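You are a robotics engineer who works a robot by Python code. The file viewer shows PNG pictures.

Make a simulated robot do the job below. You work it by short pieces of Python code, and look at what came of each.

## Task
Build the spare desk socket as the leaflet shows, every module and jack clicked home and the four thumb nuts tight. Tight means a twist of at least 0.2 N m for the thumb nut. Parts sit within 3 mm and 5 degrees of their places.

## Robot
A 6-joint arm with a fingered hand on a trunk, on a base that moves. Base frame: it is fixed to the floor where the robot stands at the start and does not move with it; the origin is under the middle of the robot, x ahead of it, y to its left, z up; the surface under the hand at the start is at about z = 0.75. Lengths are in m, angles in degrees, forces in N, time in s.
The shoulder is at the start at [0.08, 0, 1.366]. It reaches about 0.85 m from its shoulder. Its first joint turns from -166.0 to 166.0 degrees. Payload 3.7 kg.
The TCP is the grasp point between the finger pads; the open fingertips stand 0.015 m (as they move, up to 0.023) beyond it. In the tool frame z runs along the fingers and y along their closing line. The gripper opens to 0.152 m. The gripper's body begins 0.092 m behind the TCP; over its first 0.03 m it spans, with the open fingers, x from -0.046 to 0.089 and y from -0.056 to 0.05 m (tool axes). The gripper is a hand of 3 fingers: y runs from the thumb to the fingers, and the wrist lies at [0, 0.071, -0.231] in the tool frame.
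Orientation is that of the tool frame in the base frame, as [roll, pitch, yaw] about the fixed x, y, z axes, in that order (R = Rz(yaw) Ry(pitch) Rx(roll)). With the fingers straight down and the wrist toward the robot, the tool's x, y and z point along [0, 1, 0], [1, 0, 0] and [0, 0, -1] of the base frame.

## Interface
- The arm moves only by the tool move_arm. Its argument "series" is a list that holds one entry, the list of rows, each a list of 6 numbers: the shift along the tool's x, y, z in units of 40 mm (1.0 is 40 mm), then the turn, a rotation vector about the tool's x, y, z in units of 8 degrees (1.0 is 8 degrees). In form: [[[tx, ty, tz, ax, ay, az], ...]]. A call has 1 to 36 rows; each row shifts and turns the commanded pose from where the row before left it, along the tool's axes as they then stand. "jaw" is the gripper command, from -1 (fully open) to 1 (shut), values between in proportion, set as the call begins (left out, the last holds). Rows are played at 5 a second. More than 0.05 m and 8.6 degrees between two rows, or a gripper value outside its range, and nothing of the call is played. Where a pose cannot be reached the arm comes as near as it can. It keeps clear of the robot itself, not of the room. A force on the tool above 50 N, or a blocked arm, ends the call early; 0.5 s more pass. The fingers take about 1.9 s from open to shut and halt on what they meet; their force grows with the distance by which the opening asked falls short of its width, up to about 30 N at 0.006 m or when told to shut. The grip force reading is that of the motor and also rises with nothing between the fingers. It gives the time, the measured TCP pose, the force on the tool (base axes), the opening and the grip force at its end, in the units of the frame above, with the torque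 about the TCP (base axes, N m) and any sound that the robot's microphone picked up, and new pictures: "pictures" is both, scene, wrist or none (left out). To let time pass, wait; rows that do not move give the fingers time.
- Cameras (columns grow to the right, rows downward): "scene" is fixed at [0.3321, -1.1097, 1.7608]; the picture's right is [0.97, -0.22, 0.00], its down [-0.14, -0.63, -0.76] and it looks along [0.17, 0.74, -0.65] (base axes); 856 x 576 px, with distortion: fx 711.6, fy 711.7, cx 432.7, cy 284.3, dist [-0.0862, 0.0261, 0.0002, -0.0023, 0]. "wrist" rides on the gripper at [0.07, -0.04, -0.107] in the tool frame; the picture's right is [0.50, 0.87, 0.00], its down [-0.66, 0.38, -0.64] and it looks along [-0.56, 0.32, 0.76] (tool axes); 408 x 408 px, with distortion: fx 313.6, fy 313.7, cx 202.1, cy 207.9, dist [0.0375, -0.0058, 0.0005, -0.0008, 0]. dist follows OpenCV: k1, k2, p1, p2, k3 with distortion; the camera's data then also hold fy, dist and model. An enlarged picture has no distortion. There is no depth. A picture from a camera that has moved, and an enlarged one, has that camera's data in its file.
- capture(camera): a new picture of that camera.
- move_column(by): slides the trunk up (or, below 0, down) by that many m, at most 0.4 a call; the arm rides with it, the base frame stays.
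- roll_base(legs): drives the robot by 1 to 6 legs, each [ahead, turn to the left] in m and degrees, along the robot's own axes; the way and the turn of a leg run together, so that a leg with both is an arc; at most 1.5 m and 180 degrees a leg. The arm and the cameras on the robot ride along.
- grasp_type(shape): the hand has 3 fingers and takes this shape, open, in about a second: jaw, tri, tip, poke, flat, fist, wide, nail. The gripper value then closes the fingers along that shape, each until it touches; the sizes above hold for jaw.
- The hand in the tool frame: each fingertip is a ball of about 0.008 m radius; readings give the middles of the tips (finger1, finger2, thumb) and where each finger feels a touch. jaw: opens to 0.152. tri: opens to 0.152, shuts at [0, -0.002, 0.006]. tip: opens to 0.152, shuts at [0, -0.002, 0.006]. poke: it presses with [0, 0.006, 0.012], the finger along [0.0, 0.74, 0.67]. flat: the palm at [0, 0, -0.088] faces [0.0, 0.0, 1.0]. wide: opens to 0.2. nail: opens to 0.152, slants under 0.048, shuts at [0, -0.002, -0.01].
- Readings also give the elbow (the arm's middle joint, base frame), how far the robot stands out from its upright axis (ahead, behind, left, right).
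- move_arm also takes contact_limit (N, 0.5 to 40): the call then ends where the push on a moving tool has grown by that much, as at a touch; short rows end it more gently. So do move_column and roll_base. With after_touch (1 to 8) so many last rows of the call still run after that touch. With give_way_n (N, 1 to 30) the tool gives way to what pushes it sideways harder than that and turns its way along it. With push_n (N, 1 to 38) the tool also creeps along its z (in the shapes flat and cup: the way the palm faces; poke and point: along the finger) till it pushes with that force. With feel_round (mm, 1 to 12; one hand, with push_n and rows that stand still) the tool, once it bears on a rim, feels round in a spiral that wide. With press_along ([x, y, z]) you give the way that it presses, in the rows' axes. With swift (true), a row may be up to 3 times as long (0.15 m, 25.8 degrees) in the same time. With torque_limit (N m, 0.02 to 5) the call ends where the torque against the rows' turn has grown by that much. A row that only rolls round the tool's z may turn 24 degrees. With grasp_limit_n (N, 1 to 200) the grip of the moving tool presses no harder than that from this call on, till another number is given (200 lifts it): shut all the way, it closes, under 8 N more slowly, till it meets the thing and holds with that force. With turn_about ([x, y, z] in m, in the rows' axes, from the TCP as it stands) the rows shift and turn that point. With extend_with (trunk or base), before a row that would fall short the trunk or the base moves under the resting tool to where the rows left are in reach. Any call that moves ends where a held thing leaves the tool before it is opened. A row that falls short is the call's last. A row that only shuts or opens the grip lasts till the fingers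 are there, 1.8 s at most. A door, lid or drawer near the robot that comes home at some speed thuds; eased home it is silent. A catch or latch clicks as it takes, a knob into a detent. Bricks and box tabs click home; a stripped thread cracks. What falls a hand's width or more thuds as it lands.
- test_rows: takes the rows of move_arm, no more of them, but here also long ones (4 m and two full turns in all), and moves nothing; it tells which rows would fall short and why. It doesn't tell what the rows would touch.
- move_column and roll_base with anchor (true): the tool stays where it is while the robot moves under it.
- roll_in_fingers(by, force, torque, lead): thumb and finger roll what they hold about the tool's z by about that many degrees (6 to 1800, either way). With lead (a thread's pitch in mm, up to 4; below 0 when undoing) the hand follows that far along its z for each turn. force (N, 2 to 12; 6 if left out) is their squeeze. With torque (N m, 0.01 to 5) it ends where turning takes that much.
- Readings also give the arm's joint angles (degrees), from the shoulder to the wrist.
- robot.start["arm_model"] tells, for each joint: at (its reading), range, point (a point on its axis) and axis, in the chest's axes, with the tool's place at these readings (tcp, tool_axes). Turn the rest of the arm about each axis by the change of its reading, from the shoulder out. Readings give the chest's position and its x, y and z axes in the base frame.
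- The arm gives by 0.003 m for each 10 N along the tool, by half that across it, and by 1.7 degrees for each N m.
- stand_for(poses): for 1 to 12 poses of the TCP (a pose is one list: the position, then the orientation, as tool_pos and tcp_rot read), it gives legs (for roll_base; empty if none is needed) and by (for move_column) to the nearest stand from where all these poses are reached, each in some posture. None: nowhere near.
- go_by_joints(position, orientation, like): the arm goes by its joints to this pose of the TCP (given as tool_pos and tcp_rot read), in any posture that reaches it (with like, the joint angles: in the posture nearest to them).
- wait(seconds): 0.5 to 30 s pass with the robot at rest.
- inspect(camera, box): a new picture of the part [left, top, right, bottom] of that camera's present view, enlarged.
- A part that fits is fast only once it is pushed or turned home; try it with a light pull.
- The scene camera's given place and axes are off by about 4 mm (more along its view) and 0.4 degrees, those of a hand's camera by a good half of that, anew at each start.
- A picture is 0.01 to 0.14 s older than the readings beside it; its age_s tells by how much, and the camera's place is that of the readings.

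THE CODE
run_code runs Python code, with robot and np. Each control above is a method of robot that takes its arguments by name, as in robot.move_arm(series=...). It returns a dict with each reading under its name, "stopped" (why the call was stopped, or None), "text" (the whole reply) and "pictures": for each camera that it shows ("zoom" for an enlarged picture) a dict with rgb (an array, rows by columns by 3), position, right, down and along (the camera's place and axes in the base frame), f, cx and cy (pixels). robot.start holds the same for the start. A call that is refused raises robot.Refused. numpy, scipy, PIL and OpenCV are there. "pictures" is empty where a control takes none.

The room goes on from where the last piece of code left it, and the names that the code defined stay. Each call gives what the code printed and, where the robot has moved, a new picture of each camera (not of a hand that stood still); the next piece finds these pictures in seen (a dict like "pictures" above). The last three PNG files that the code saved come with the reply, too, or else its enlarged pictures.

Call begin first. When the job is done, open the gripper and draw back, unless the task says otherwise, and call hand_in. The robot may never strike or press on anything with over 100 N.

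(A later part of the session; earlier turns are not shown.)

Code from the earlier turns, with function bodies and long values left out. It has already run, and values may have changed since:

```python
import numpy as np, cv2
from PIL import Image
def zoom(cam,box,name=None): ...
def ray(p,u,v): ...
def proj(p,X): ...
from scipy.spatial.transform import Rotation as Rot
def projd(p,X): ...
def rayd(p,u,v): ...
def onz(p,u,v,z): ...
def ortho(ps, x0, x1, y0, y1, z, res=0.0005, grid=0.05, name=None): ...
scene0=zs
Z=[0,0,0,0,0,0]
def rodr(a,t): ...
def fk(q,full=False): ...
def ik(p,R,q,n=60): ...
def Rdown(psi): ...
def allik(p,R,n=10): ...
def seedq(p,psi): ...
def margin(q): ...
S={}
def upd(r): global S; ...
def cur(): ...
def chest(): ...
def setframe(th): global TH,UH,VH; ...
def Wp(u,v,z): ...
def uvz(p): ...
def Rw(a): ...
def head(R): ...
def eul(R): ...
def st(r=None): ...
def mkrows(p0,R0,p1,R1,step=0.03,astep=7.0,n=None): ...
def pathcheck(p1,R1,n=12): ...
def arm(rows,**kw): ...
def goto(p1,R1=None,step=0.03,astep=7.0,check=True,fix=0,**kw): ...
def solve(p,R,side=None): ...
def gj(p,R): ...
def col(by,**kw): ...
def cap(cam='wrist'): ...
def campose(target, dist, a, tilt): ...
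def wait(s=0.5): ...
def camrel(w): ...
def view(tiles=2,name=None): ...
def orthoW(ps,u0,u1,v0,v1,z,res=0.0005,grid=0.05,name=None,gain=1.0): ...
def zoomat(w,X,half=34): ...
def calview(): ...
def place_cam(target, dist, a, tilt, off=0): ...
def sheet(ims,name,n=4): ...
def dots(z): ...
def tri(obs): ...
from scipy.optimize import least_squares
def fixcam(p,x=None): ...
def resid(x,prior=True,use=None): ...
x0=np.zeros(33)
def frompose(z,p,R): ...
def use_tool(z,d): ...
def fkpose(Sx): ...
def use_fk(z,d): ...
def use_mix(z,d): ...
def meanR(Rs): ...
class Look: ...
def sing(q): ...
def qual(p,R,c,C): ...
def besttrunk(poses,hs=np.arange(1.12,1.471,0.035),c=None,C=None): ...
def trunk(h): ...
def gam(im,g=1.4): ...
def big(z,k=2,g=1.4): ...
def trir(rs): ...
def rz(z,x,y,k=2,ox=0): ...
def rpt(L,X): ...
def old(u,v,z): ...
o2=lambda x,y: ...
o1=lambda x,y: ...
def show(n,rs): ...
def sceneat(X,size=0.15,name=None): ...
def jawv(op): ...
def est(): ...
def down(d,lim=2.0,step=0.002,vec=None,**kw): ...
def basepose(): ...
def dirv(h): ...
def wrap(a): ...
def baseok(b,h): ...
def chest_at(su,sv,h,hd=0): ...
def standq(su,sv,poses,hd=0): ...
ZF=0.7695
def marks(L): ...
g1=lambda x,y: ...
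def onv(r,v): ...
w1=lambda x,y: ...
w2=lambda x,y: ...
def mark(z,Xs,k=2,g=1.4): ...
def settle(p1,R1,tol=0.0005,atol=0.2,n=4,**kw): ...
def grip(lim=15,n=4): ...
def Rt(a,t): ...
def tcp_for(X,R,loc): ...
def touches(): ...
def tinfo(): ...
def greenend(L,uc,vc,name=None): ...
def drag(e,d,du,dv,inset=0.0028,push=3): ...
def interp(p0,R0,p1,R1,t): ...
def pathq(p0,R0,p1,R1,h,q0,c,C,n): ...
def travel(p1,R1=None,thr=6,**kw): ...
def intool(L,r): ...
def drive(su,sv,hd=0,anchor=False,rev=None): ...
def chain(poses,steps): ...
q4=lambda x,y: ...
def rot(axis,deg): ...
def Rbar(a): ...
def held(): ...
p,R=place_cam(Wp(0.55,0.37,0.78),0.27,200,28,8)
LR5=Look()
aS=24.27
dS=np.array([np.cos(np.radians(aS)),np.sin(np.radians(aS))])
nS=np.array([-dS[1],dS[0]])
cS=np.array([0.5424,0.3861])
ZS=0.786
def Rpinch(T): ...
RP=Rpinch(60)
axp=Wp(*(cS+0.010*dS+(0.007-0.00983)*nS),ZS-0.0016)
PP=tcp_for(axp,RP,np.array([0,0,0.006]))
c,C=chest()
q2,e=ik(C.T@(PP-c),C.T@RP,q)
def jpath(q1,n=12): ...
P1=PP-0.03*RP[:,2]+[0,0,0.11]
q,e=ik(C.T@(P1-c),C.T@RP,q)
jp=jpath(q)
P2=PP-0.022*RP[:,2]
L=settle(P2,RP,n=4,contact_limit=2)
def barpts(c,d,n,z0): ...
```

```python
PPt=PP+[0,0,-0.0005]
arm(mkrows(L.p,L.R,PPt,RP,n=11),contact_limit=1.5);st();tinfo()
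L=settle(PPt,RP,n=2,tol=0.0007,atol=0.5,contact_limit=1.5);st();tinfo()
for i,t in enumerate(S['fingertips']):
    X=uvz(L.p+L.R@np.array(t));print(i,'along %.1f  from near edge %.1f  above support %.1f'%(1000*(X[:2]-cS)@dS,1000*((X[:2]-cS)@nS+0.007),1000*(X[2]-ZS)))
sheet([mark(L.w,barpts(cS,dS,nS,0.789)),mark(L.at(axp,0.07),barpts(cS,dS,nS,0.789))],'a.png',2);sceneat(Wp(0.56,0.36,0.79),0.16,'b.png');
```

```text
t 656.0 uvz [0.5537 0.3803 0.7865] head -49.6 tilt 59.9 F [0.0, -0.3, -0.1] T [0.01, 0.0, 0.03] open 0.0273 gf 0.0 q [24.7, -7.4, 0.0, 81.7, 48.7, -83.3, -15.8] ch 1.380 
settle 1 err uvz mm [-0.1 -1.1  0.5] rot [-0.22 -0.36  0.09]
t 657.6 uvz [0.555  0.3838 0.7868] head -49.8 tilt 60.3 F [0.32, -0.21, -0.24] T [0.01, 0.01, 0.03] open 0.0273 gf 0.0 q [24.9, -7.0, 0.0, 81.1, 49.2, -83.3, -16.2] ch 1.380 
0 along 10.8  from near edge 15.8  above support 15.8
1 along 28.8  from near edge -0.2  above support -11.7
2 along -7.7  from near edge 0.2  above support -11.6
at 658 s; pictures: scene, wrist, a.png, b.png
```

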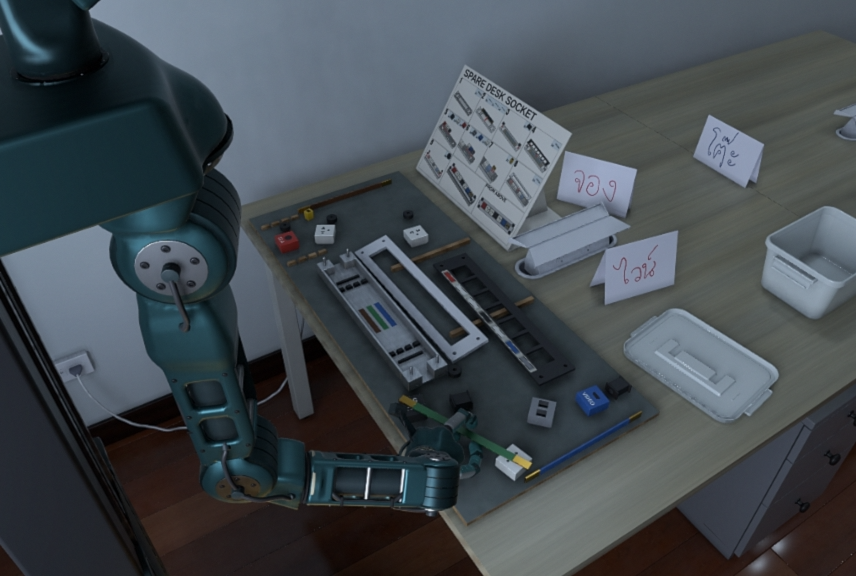

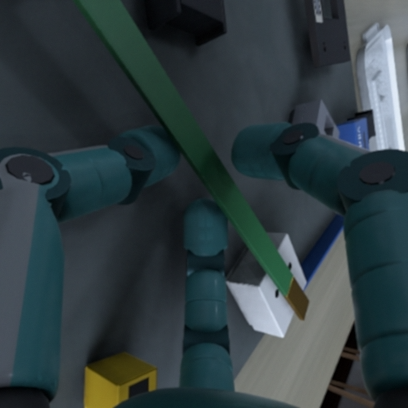

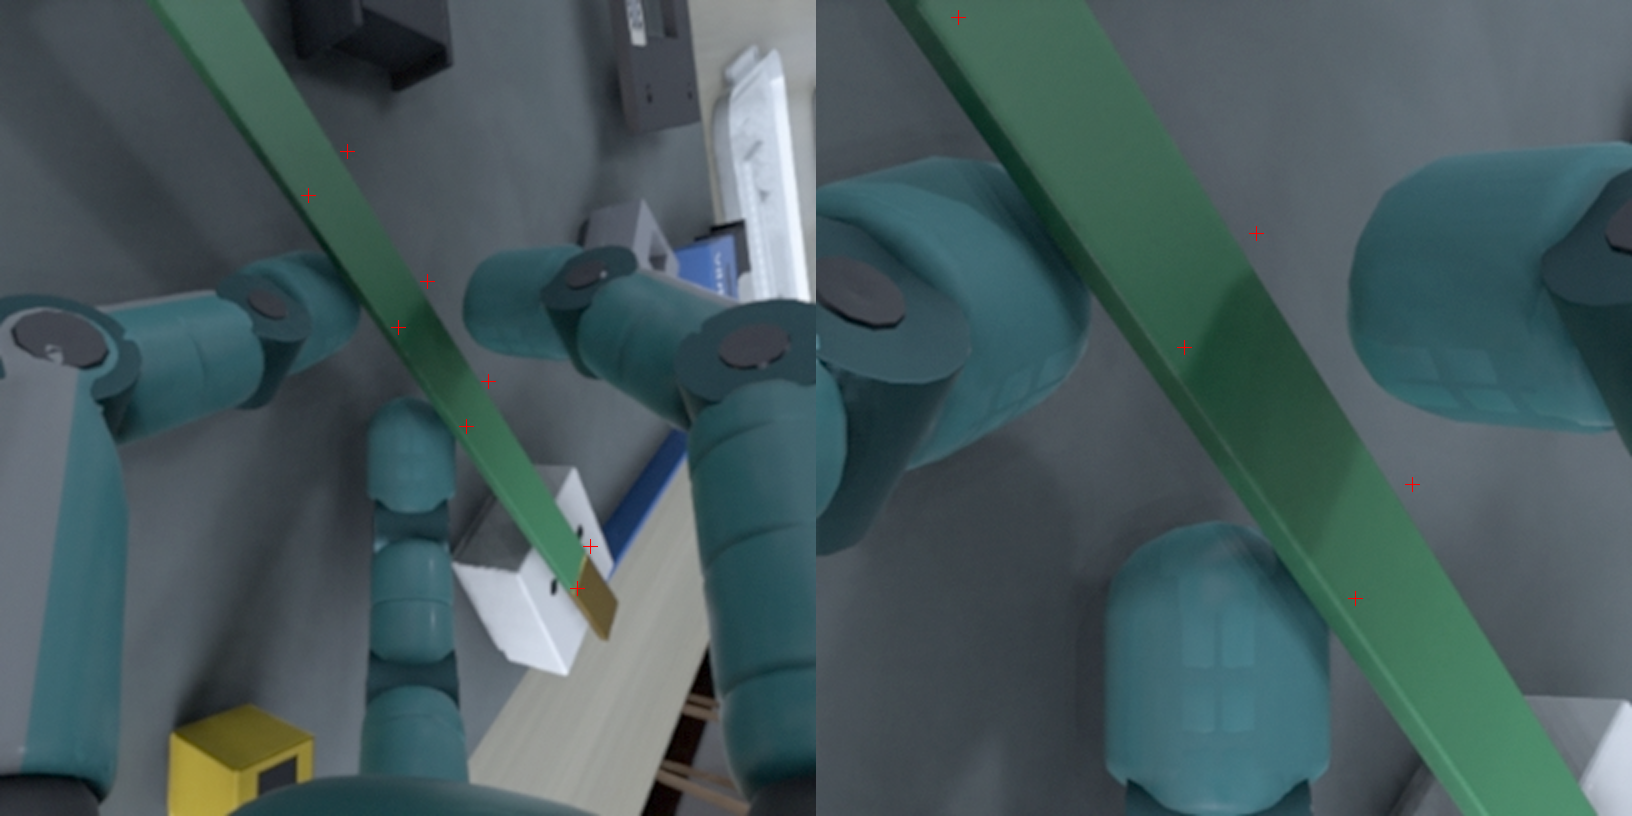

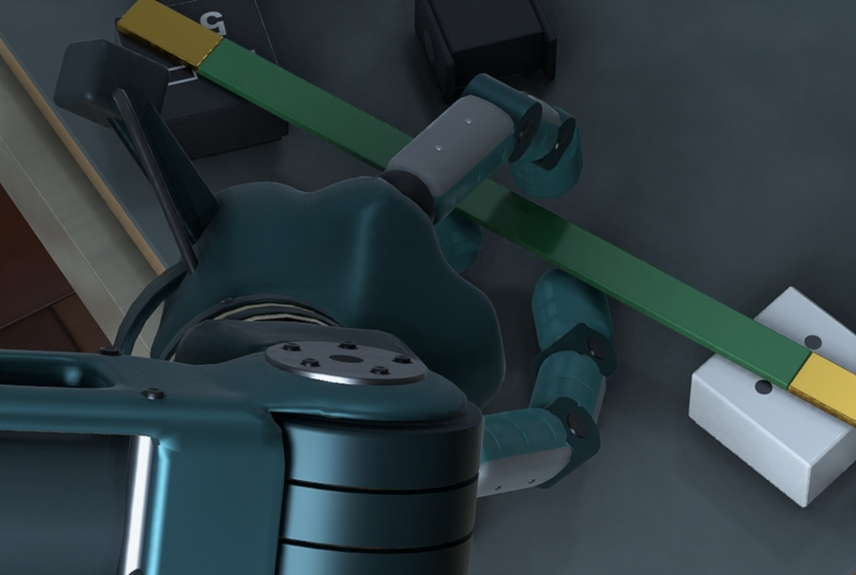

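```python
p,R=est();arm(chain([(p-Wp(*(0.0015*nS),0),R)],[1])+[Z])
r=arm([Z]*6,jaw=jawv(0.005),grasp_limit_n=6);st();tinfo();print(S['fingertips'])
La=Look(False)
if all(t is not None for t in touches()):
    p,R=est();r=arm(chain([(p+[0,0,0.009],R)],[6]));wait();st();tinfo();print(S['fingertips'])
Lb=Look(False)
sheet([big(La.at(axp,0.07)),big(Lb.at(axp+[0,0,0.009],0.07))],'a.png',2);sceneat(Wp(0.56,0.38,0.79),0.16,'b.png');
```

```text
t 660.2 uvz [0.5546 0.3826 0.7886] head -49.9 tilt 60.3 F [0.49, -0.29, 1.01] T [0.04, -0.02, 0.0] open 0.0111 gf 5.9 q [25.1, -7.2, 0.0, 81.5, 49.2, -83.6, -16.3] ch 1.380 
   | touch: [[0.0048, 0.0035, 0.0062], [-0.0026, 0.0086, 0.0024], [0.0051, -0.0062, 0.0017]]
  finger 0 touch uvz [0.5519 0.3904 0.7904] from ball mm [ 1.  -1.4 -5.6]
  finger 1 touch uvz [0.5614 0.389  0.7889] from ball mm [0.  1.9 6.4]
  finger 2 touch uvz [0.5466 0.3813 0.7887] from ball mm [0.4 1.5 6.3]
[[0.0099, 0.006, 0.0049], [-0.0078, 0.0047, 0.0041], [0.0003, -0.0101, 0.0038]]
t 662.3 uvz [0.5548 0.3827 0.7972] head -50.1 tilt 60.3 F [0.07, 0.1, -0.75] T [0.04, -0.02, -0.01] open 0.0083 gf 3.8 q [25.2, -7.6, 0.0, 84.0, 48.9, -85.0, -14.7] ch 1.380 
   | touch: [[0.0046, 0.0035, 0.0055], [-0.0025, 0.0067, 0.0045], [0.0059, -0.0059, 0.0044]]
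  finger 0 touch uvz [0.553  0.3904 0.7991] from ball mm [ 1.7 -2.5 -5.3]
  finger 1 touch uvz [0.56   0.3901 0.7956] from ball mm [-2.1  2.5  4.7]
  finger 2 touch uvz [0.5461 0.3843 0.7966] from ball mm [-1.   3.   6.8]
[[0.0101, 0.0061, 0.0055], [-0.0078, 0.0047, 0.0041], [-0.0004, -0.0099, 0.005]]
at 662 s; pictures: scene, wrist, a.png, b.png
```

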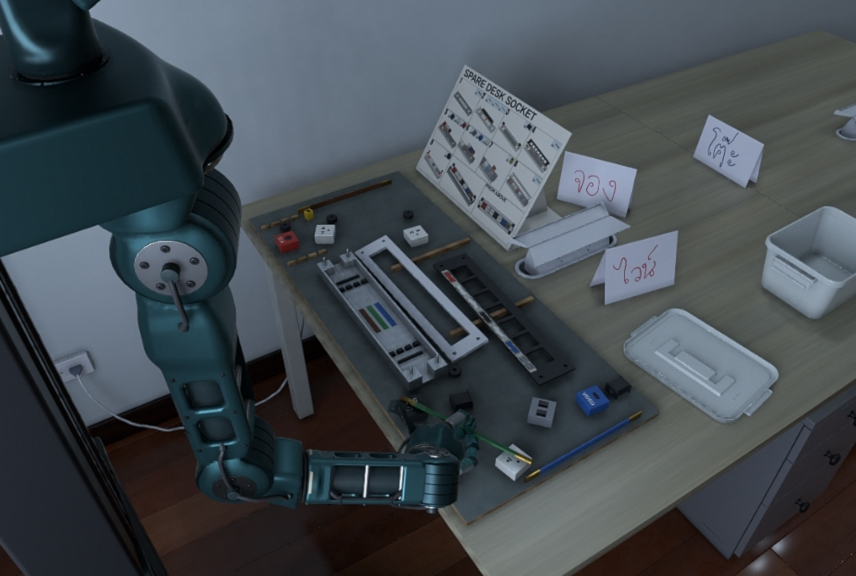

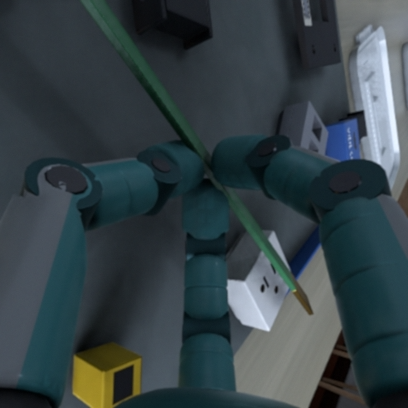

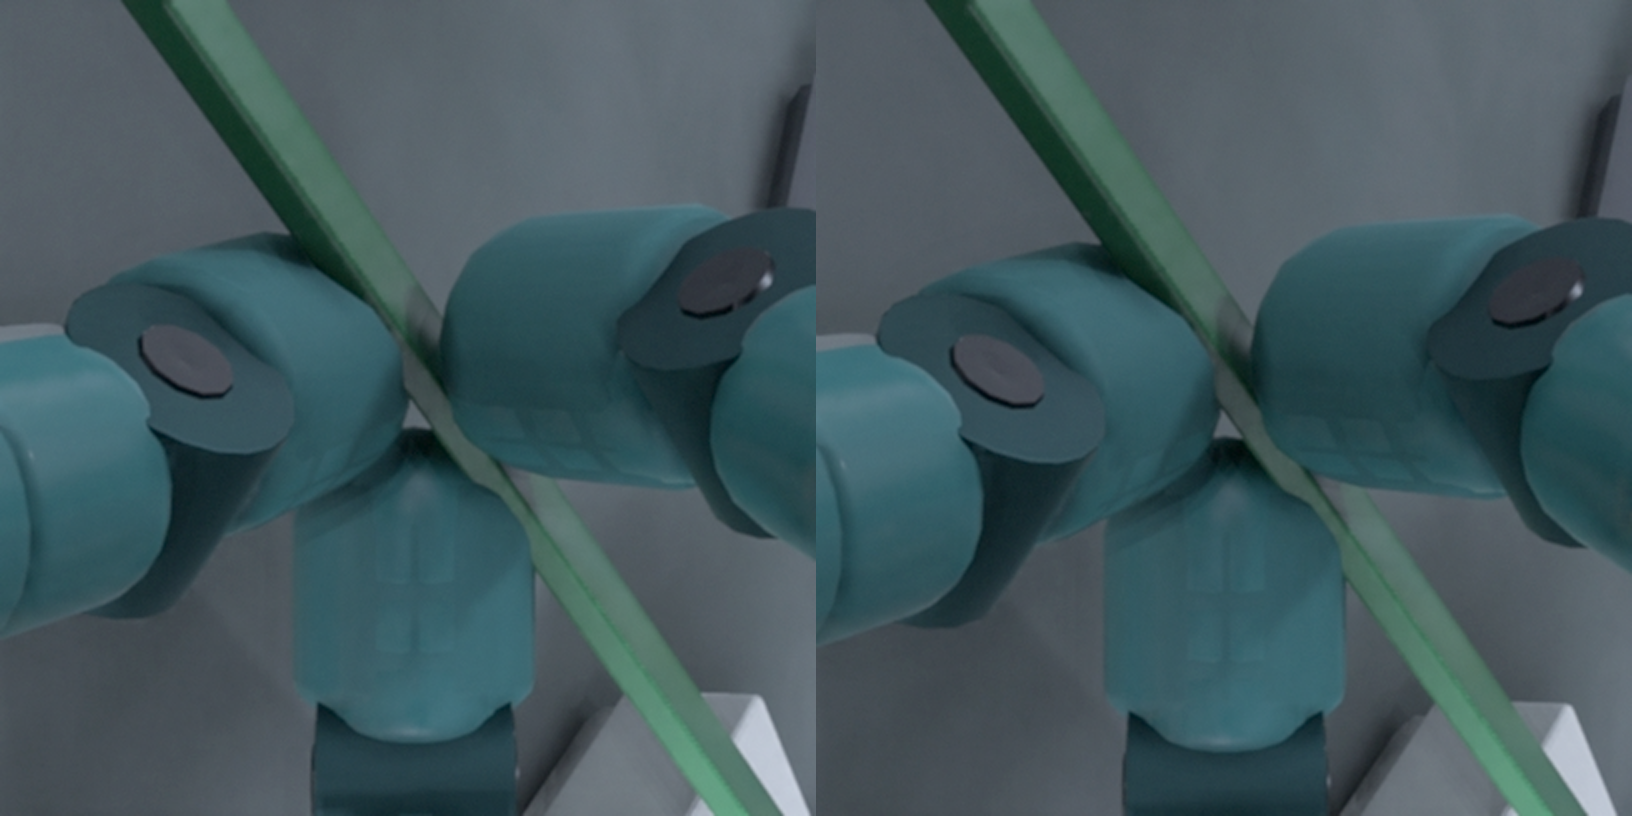

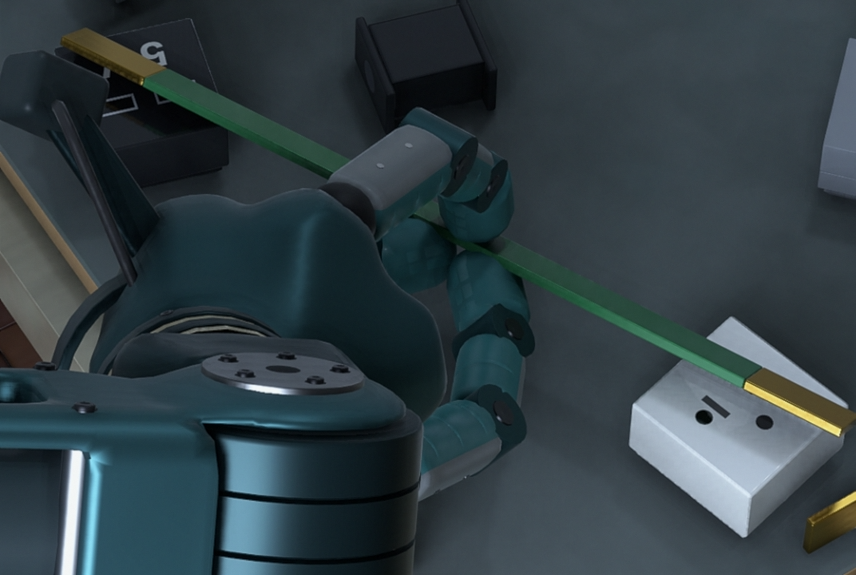

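```python
arm([Z]*3,jaw=1,grasp_limit_n=12);st();tinfo();print(S['fingertips'])
p,R=est();goto(p+[0,0,0.03],R,step=0.008);goto(Wp(0.53,0.42,0.86),R,step=0.015);st()
Lb=Look()
def Rab(a,T): return rot(Wp(np.cos(np.radians(a)),np.sin(np.radians(a)),0),T)@Rw(a-60)
c,C=chest()
for h in (1.38,1.46):
  print('trunk',h)
  for T in (60,45,30,15,0):
    q=np.array(S['joint angles']);out=[]
    for a in range(24,190,16):
        q1,e=ik(C.T@(Wp(0.50,0.46,0.86)-[c[0],c[1],h]),C.T@Rab(a,T),q,50);q=q1
        out.append(int(min(margin(q1),sing(q1)*500)) if e<1e-3 else -1)
    print(T,out)
Xe=Lb.p+Lb.R@np.array([-0.5*0.105,0.866*0.105,0.006])
ze=Lb.at(Xe,0.07);sheet([big(Lb.w),big(ze)],'a.png',2)
```

```text
t 663.1 uvz [0.5548 0.3828 0.7972] head -49.8 tilt 60.3 F [-0.06, 0.01, -0.6] T [-0.02, 0.04, -0.05] open 0.0097 gf 8.5 q [25.2, -7.6, 0.0, 83.9, 48.9, -85.0, -14.7] ch 1.380 
   | touch: [[0.0038, 0.0026, 0.0045], [-0.0015, 0.0049, 0.0042], [0.0031, -0.0056, 0.0039]]
  finger 0 touch uvz [0.5532 0.3888 0.7983] from ball mm [ 2.  -4.2 -6.2]
  finger 1 touch uvz [0.5582 0.3889 0.7955] from ball mm [-2.5  3.3  4. ]
  finger 2 touch uvz [0.5482 0.3834 0.7946] from ball mm [0.7 3.  4.3]
[[0.0105, 0.0063, 0.0055], [-0.0067, 0.003, 0.0027], [-0.0002, -0.0097, 0.0039]]
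t 665.6 uvz [0.5283 0.42   0.86  ] head -49.8 tilt 60.3 F [0.3, -0.1, -1.2] T [-0.02, 0.02, 0.0] open 0.0098 gf 12.0 q [16.4, -5.9, 0.0, 96.6, 48.8, -87.7, 2.0] ch 1.380 
   | touch: [[0.0038, 0.0029, 0.0046], [-0.0025, 0.0045, 0.0051], [0.0018, -0.0039, 0.004]]
trunk 1.38
60 [32, 18, 8, 5, -1, -1, -1, -1, -1, -1, -1]
45 [20, 9, 1, -1, 2, -1, -1, -1, -1, -1, -1]
30 [8, 0, -1, -1, -1, 1, -1, -1, -1, -1, -1]
15 [-1, -1, -1, -1, -1, -1, -1, 4, 9, 15, 20]
0 [-1, -1, -1, -1, -1, -1, -1, 1, 8, 16, 24]
trunk 1.46
60 [43, 32, 14, -1, -1, -1, -1, -1, -1, -1, -1]
45 [33, 24, 19, -1, -1, -1, -1, -1, -1, -1, -1]
30 [23, 16, 13, 11, -1, -1, -1, -1, -1, -1, -1]
15 [16, 12, 13, -1, -1, -1, -1, -1, -1, -1, 4]
0 [-1, -1, -1, -1, -1, -1, -1, 3, -1, -1, -1]
at 666 s; pictures: scene, wrist, a.png
```

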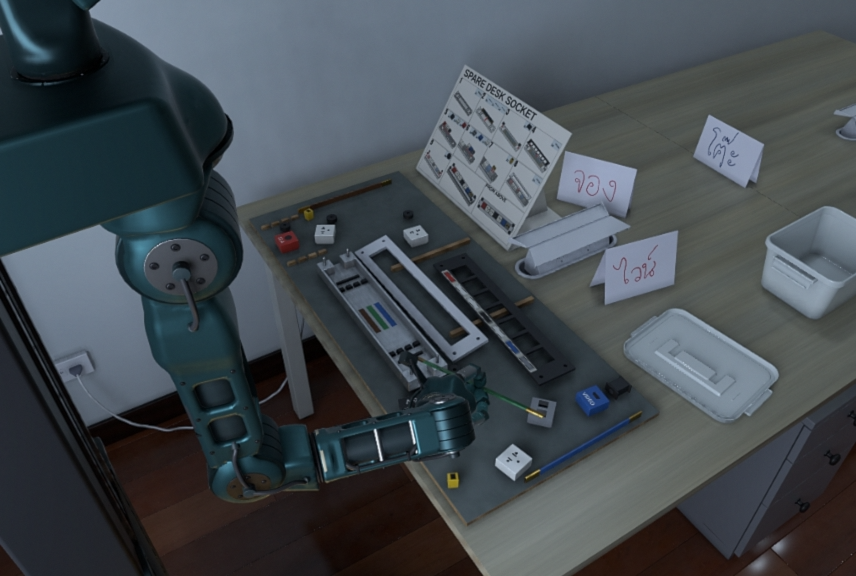

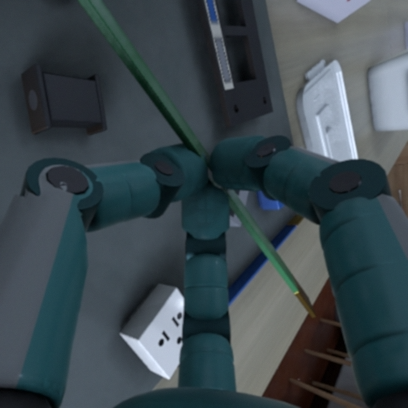

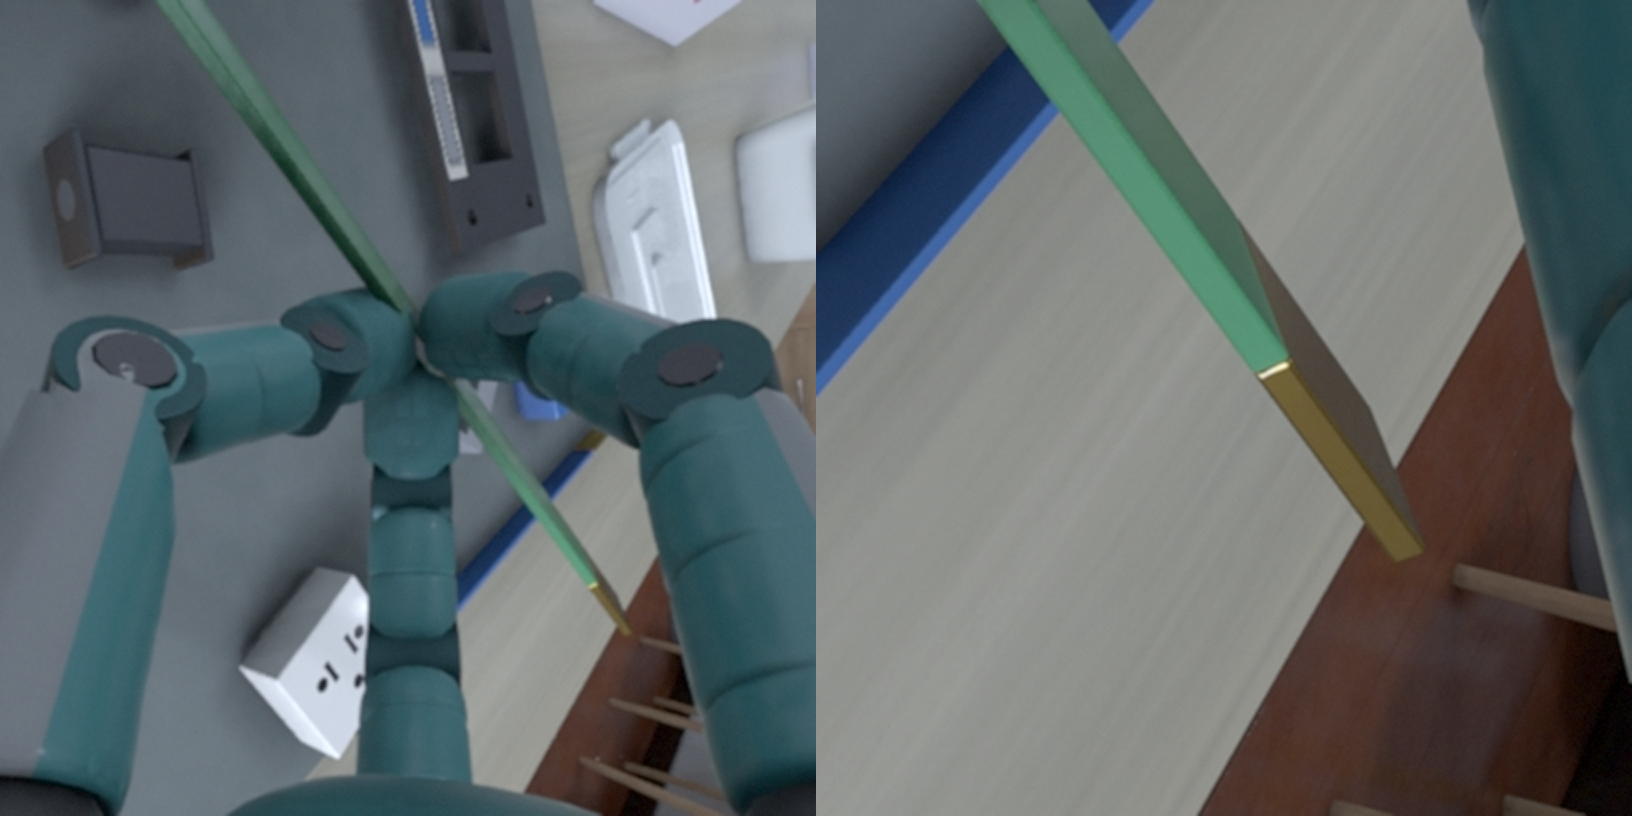

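```python
col(1.465-S['chest position'][2]);st()
p,R=est();print(uvz(p))
for P,Rr in [(Wp(0.52,0.46,0.93),Rt(-20,45)),(Wp(0.52,0.48,0.92),Rt(10,35)),(Wp(0.52,0.48,0.92),Rt(60,35)),(Wp(0.52,0.48,0.92),Rt(100,15)),(Wp(0.50,0.46,0.92),Rw(130))]:
    print(pathcheck(P,Rr)[0]);r=travel(P,Rr,step=0.02,astep=4)
    if r['stopped']:break
st();tinfo()
```

```text
t 667.7 uvz [0.529  0.4212 0.9437] head -49.8 tilt 60.4 F [0.8, -0.3, -0.4] T [-0.02, 0.02, -0.03] open 0.0098 gf 12.4 q [16.4, -5.9, 0.0, 96.3, 48.9, -87.6, 1.7] ch 1.464 
   | touch: [[0.0037, 0.003, 0.0047], [-0.0011, 0.0044, 0.0055], [0.0018, -0.0041, 0.0036]]
[0.52856972 0.42097862 0.94355141]
18.79001227812283
11.483400584924425
11.743934632076943
16.634145222210734
23.31470954061716
t 680.9 uvz [0.4994 0.459  0.9208] head 129.9 tilt 0.3 F [0.4, 0.8, -1.2] T [-0.01, -0.03, 0.01] open 0.009 gf 12.0 q [-18.7, 20.3, 0.0, 76.1, -37.3, -82.8, -109.2] ch 1.466 
   | touch: [[0.0052, 0.0027, 0.0049], [-0.0022, 0.002, 0.0055], [0.0009, -0.0041, 0.0031]]
  finger 0 touch uvz [0.5008 0.4534 0.9161] from ball mm [-2.2  4.9  0.5]
  finger 1 touch uvz [0.4966 0.4595 0.9155] from ball mm [ 3.7 -2.2 -2. ]
  finger 2 touch uvz [0.5033 0.4611 0.9178] from ball mm [-2.4 -2.8  0.8]
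at 681 s; pictures: scene, wrist
```

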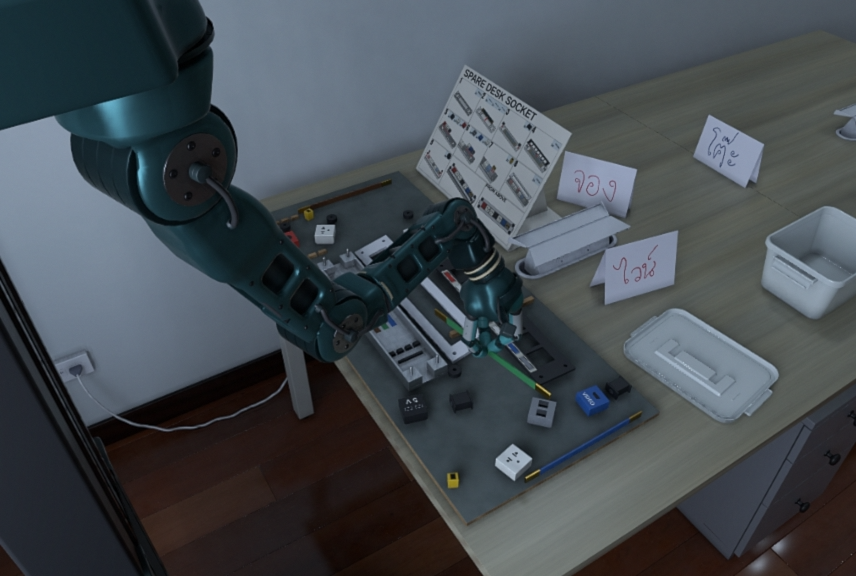

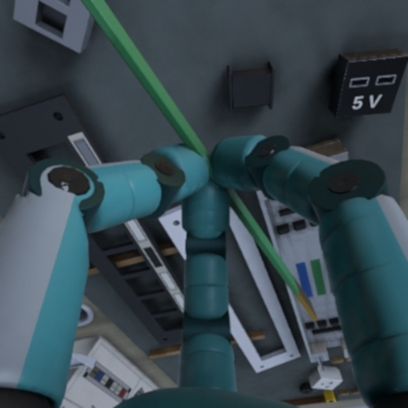

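```python
Lh=Look()
zl=Lh.at(Lh.p+Lh.R@np.array([-0.5*0.105,0.866*0.105,0.006]),0.07)
sL=sceneat(Lh.p+Lh.R@np.array([-0.5*0.105,0.866*0.105,0.006]),0.05);sR=sceneat(Lh.p+Lh.R@np.array([0.5*0.125,-0.866*0.125,0.006]),0.05)
s=least_squares(resid,x0,x_scale=1e-3,kwargs=dict(use=use_mix))
known=[X for X in s.x[6:].reshape(3,3,3)[[0,2]].reshape(-1,3)]+[Wp(0.6367,0.448,0.786),Wp(0.6206,0.4526,0.786),Wp(0.629,0.4333,0.786)]
SOBS=[]
for grp in range(3):
    Xs=np.array(known[3*grp:3*grp+3]);best=None
    for z in scene0:
        uv=proj(z,Xs);m=min(uv.min(),856-uv[:,0].max(),575-uv[:,1].max())
        if best is None or m>best[0]:best=(m,z)
    z=best[1];g=cv2.cvtColor(z['rgb'],cv2.COLOR_RGB2GRAY);uv=proj(z,Xs)
    n,lab,stt,cen=cv2.connectedComponentsWithStats((g<95).astype(np.uint8))
    cand=[cen[i] for i in range(1,n) if 25<stt[i,4]<400 and stt[i,4]/(stt[i,2]*stt[i,3])>0.68 and 0.6<stt[i,2]/stt[i,3]<1.7 and np.linalg.norm(cen[i]-uv.mean(0))<90]
    cand=np.array(cand);print(len(cand))
    if len(cand)==3:
        sh=cand.mean(0)-uv.mean(0)
        for X,u in zip(Xs,uv): SOBS.append((z,X,cand[np.argmin(np.linalg.norm(cand-u-sh,axis=1))]))
        print(sh)
X=Wp(0.2001,0.4228,ZF)
for z in scene0:
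    uv=proj(z,X)
    if 120<uv[0]<736 and 100<uv[1]<475:
        hsv=cv2.cvtColor(z['rgb'],cv2.COLOR_RGB2HSV).astype(int);m=(hsv[...,1]>120)&(abs(hsv[...,0]-110)<12)
        n,lab,stt,cen=cv2.connectedComponentsWithStats(m.astype(np.uint8));i=1+np.argmin([np.linalg.norm(cen[i]-uv)+1e3*(stt[i,4]<1000) for i in range(1,n)])
        SOBS+= [(z,X,cen[i])]*2;print('mark',cen[i]-uv);break
def sres(x): return np.r_[np.concatenate([(proj(fixcam(z,x),X)-c)/1.5 for z,X,c in SOBS]),x[:3]/0.005,x[3:]/np.radians(0.4)]
ss=least_squares(sres,np.zeros(6),x_scale=1e-3);SCX=ss.x;print(SCX[:3]*1000,np.degrees(SCX[3:]),np.round(sres(SCX)[:-6]*1.5,1))
def sfix(z): return fixcam(z,SCX)
sheet([big(zl),big(Lh.w)],'a.png',2);Image.fromarray(np.hstack([gam(sL['rgb']),gam(sR['rgb'])])).save('b.png')
```

```text
0
1
3
[17.98358252 -1.14595507]
[-1.27084538  0.15216501  0.17546933] [-0.01445217 -0.19442436  0.01590001] [ 0.1 -0.1 -0.4 -0.   0.3  0.1]
at 681 s; pictures: scene, wrist, a.png, b.png
```

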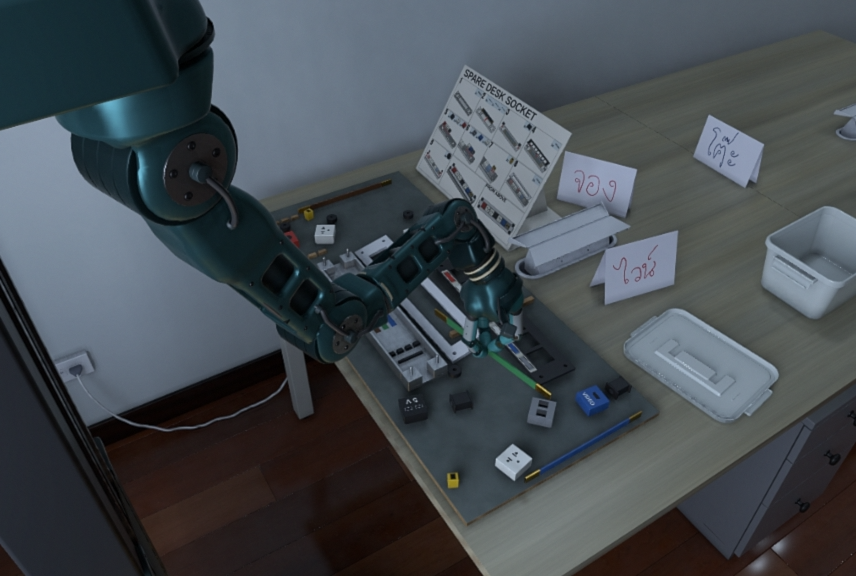

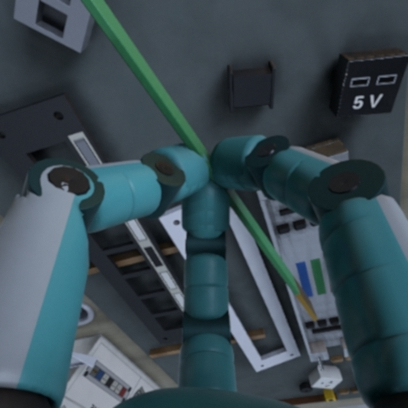

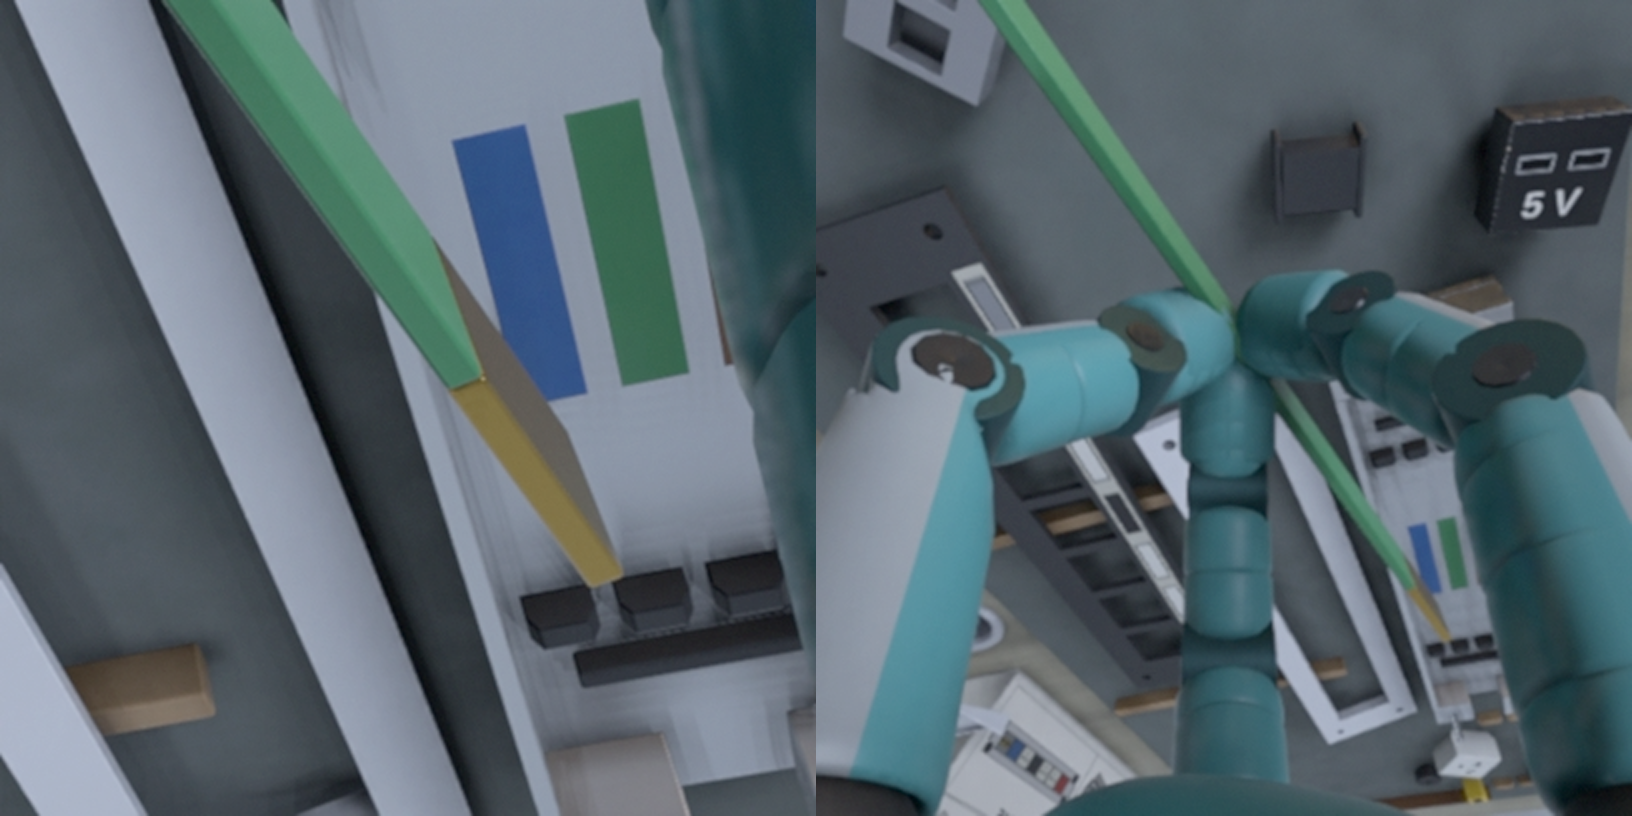

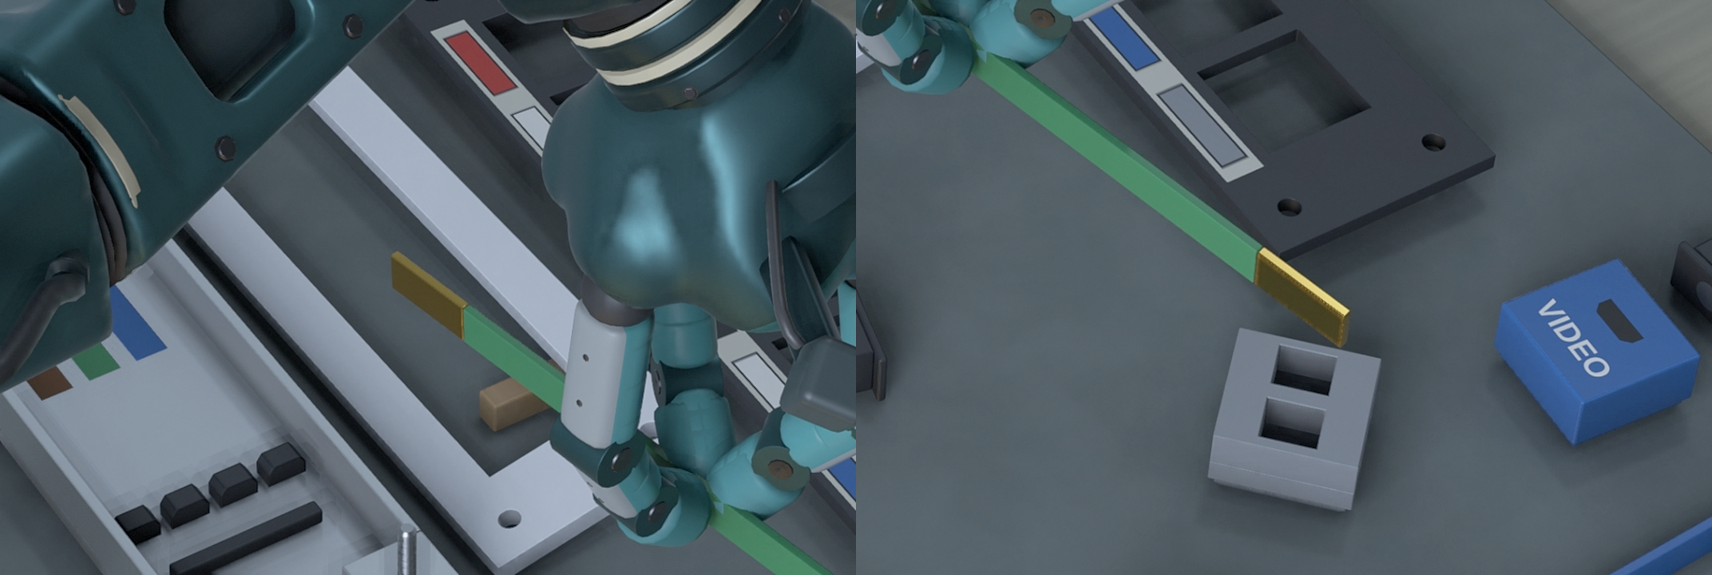

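```python
SOBS+=[(sL,Wp(0.3852,0.4329,0.81),np.array([406,529.])),(sL,Wp(0.24,0.4288,ZF),np.array([166,346.])),(sL,Wp(0.24,0.4168,ZF),np.array([137,360.])),(sL,Wp(0.24,0.3928,ZF),np.array([73,388.])),(sL,Wp(0.24,0.3808,ZF),np.array([42,401.]))]
for X,c_ in [((0.5836,0.6497),(1620,260)),((0.626,0.6455),(1699,355)),((0.6212,0.6035),(1578,403)),((0.5792,0.608),(1502,305))]:
    SOBS.append((sR,Wp(*X,0.786),np.array(c_,float)-[856,0]))
ss=least_squares(sres,np.zeros(6),x_scale=1e-3);SCX=ss.x;print(SCX[:3]*1000,np.degrees(SCX[3:]),np.round(sres(SCX)[:-6]*1.5,1))
def px(x,y,k=2,ox=0): return np.array([(x-ox+0.5)/k-0.5,(y+0.5)/k-0.5])
def fitbar(obs,X0,R0,scene_shift=True):
    # bar frame: x along, y across the thickness, z up; origin in the middle
    def f(x):
        R=Rot.from_rotvec(x[3:6]).as_matrix()@R0;r=[]
        for z,P,c_,sc_ in obs:
            X=X0+x[:3]+R@np.array(P)+(x[6:9] if sc_ else 0)
            r+=list((proj(z,X)-c_)/z['f']*np.linalg.norm(X-z['position'])/(0.0004 if sc_ else 0.0002))
        return np.r_[r,x[6:9]/0.001]
    s=least_squares(f,np.zeros(9),x_scale=1e-3);print('res',np.round(s.fun,1))
    return X0+s.x[:3],Rot.from_rotvec(s.x[3:6]).as_matrix()@R0
def Rflat(a): return rot([0,0,1],a)@np.array([UH,VH,[0,0,1]]).T
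t=0.0015;h=0.007
ob=[(zl,(-0.1,-t,h),px(481,378),0),(zl,(-0.13,-t,h),px(622,575),0),(zl,(-0.1,-t,-h),px(434,238),0),(zl,(-0.13,-t,-h),px(568,431),0),(zl,(-0.1,t,h),px(453,390),0),(zl,(-0.13,t,h),px(594,587),0)]
a,b=sfix(sL),sfix(sR)
ob+=[(a,(-0.13,-t,h),px(392,255,1),1),(a,(-0.13,-t,-h),px(392,286,1),1),(a,(-0.1,-t,h),px(463,308,1),1),(a,(-0.1,-t,-h),px(463,339,1),1),(b,(0.1,-t,h),px(1257,253,1,856),1),(b,(0.1,-t,-h),px(1255,282,1,856),1),(b,(0.13,-t,h),px(1343,318,1,856),1),(b,(0.13,-t,-h),px(1340,346,1,856),1),(b,(0.13,t,h),px(1350,313,1,856),1)]
Xb,Rb=fitbar(ob,Lh.p-[0,0,0.007],Rflat(10))
def rel(L,X,R): return L.R.T@(X-L.p),L.R.T@R
def ang3(R): return np.round(Rot.from_matrix(Rflat(0).T@R).as_euler('xyz',degrees=True),2)
print('bar rel TCP uvz mm',np.round(uvz(Xb-Lh.p)*1000,1),'roll pitch yaw',ang3(Rb),'hand',head(Lh.R))
HB=rel(Lh,Xb,Rb);print(HB[0])
```

```text
[ 3.79168789  2.57158307 -2.66345931] [ 0.11347527 -0.50250559 -0.16143731] [ 0.7  1.   0.5  1.   0.9  0.9 -1.2 -3.3  1.8  1.8 -0.4  0.8  0.5 -0.9
 -0.4 -0.7 -4.8 -1.   0.6  1.1  3.4  0.  -1.5 -0.7]
res [ 1.7 -1.   2.2  0.2 -1.6 -2.   0.1  0.8 -2.   0.5 -1.   1.  -0.9 -0.6
  0.2  0.   0.2  0.1  0.8  0.8 -0.4 -0.7 -1.6  0.6  0.5 -0.5 -0.5  1.3
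  0.7 -1.6  2.3 -2.1 -0.8]
bar rel TCP uvz mm [  4.7  -0.8 -11.1] roll pitch yaw [ 4.92  2.73 12.58] hand 130.00860256805436
[ 0.00368176 -0.00317513  0.0110524 ]
at 681 s; pictures: none, as the robot has not moved
```

```python
def handfor(X,Rb,H): R=Rb@H[1].T;return np.asarray(X)-R@H[0],R
TC=np.array([0.2001,0.4049])
ps=[handfor(Wp(*TC,z),Rflat(0),HB) for z in (0.7765,0.81,0.84)]
print(head(ps[0][1]),np.degrees(np.arccos(-ps[0][1][2,2])))
for P in ps: print(besttrunk([P],hs=np.arange(1.18,1.42,0.02)))
for su,sv in [(0.45,0.05),(0.35,0.05),(0.25,0.05)]: print(su,sv,standq(su,sv,ps))
```

```text
117.51115767828867 5.4923186857784
(np.float64(1.18), [-1, -1, -1, -1, -1, -1, -1, -1, -1, -1, -1, -1])
(np.float64(1.18), [-1, -1, -1, -1, -1, -1, -1, -1, -1, -1, -1, -1])
(np.float64(1.18), [4.0, -1.0, -1.0, -1.0, -1.0, -1.0, -1.0, -1.0, -1.0, -1.0, -1.0, -1.0])
0.45 0.05 (np.float64(1.3649999999999995), [-1.0, -1.0, -1.0, -1.0, -1.0, -1.0, 1.0, 7.0, -1.0, -1.0, -1.0])
0.35 0.05 (np.float64(1.4349999999999994), [-1.0, -1.0, -1.0, -1.0, -1.0, -1.0, 2.0, 7.0, 13.0, 19.0, -1.0])
0.25 0.05 (np.float64(1.4699999999999993), [-1.0, -1.0, -1.0, -1.0, -1.0, 2.0, 7.0, 13.0, 18.0, 24.0, 30.0])
at 681 s; pictures: none, as the robot has not moved
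```

```python
import inspect as _I
st()
print(HB)
```

```text
t 681.4 uvz [0.4997 0.4594 0.9207] head 130.0 tilt 0.3 F [0.02, 0.15, -0.52] T [0.01, 0.03, -0.05] open 0.009 gf 12.0 q [-18.6, 20.3, 0.0, 76.2, -37.2, -82.8, -109.2] ch 1.466 
   | touch: [[0.0058, 0.0027, 0.0051], [-0.002, 0.0036, 0.0052], [0.0005, -0.0034, 0.0051]]
(array([ 0.00368176, -0.00317513,  0.0110524 ]), array([[ 0.46017608, -0.8826643 ,  0.09561226],
       [-0.88691241, -0.46191692,  0.00437496],
       [ 0.0403033 , -0.08681296, -0.99540904]]))
at 681 s; pictures: none, as the robot has not moved
```

```python
pS,RS=handfor(Wp(*TC,0.7765),Rflat(0),HB);print(uvz(pS),head(RS),np.degrees(np.arccos(-RS[2,2])))
pm,Rm=Wp(0.41,0.46,0.90),Rw(127)
for su,sv,hd in [(0.594,0.026,0),(0.54,0.0,45),(0.514,-0.054,90),(0.35,-0.04,90),(0.17,-0.03,90),(0.19,0.026,45),(0.25,0.05,0)]:
    print(su,sv,hd,standq(su,sv,[(pm,Rm)],hd))
print(standq(0.25,0.05,[(pS,RS),(pS+[0,0,0.08],RS)]))
```

```text
[0.19514423 0.4076426  0.78716353] 117.51115767828867 5.4923186857784
0.594 0.026 0 (np.float64(1.4699999999999993), [-1.0, -1.0, -1.0, -1.0, 1.0, 5.0, 10.0, 15.0, 21.0, 27.0, 33.0])
0.54 0.0 45 (np.float64(1.4699999999999993), [-1.0, -1.0, -1.0, 1.0, 5.0, 9.0, 14.0, 19.0, 25.0, 31.0, 37.0])
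0.514 -0.054 90 (np.float64(1.3999999999999995), [-1.0, 1.0, 5.0, 9.0, 13.0, 17.0, 22.0, 28.0, 34.0, 29.0, 13.0])
0.35 -0.04 90 (np.float64(1.4349999999999994), [-1.0, 3.0, 7.0, 12.0, 17.0, 22.0, 27.0, 33.0, 39.0, 46.0, 38.0])
0.17 -0.03 90 (np.float64(1.4349999999999994), [10.0, 12.0, 14.0, 16.0, 17.0, 19.0, 22.0, 24.0, 27.0, 31.0, 25.0])
0.19 0.026 45 (np.float64(1.4699999999999993), [-1.0, 4.0, 9.0, 12.0, 14.0, 16.0, 19.0, 21.0, 23.0, 26.0, 30.0])
0.25 0.05 0 (np.float64(1.4699999999999993), [-1.0, -1.0, 2.0, 7.0, 13.0, 20.0, 23.0, 25.0, 28.0, 31.0, 35.0])
(np.float64(1.4699999999999993), [-1.0, -1.0, -1.0, -1.0, -1.0, 0.0, 5.0, 10.0, 16.0, 22.0, 28.0])
at 681 s; pictures: none, as the robot has not moved
```

```python
arm([Z,Z],jaw=1,grasp_limit_n=17);st()
goto(pm,Rm,step=0.02,astep=4);st()
r=drive(0.25,0.05,anchor=True,rev=False);st()
```

```text
t 681.8 uvz [0.4997 0.4595 0.9208] head 130.0 tilt 0.3 F [-0.07, 0.07, -0.23] T [0.0, 0.06, 0.0] open 0.0085 gf 17.4 q [-18.6, 20.3, 0.0, 76.2, -37.2, -82.8, -109.2] ch 1.466 
   | touch: [[0.0048, 0.0027, 0.005], -, [0.001, -0.0026, 0.0041]]
t 683.4 uvz [0.4122 0.4596 0.9008] head 126.8 tilt 0.4 F [-0.3, -0.7, -0.9] T [0.04, -0.02, -0.01] open 0.0086 gf 12.6 q [-29.4, 30.2, 0.0, 55.1, -40.0, -83.0, -91.4] ch 1.466 
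   | touch: [[0.0053, 0.0034, 0.0047], [-0.0027, 0.002, 0.0042], [0.0013, -0.0034, 0.0039]]
legs [[0.0, 84.143], [0.347, 0.0], [0.0, -86.093]] shoulder [0.255 0.054] hd -1.6 None
t 715.0 uvz [0.4186 0.4565 0.9007] head 126.1 tilt 0.4 F [-1.0, -0.6, -1.1] T [0.0, 0.01, 0.03] open 0.0087 gf 17.3 q [14.7, 13.4, 0.0, 81.9, -26.1, -64.4, -137.6] ch 1.465 
   | touch: [[0.005, 0.0032, 0.0052], -, -]
at 715 s; pictures: scene, wrist
```

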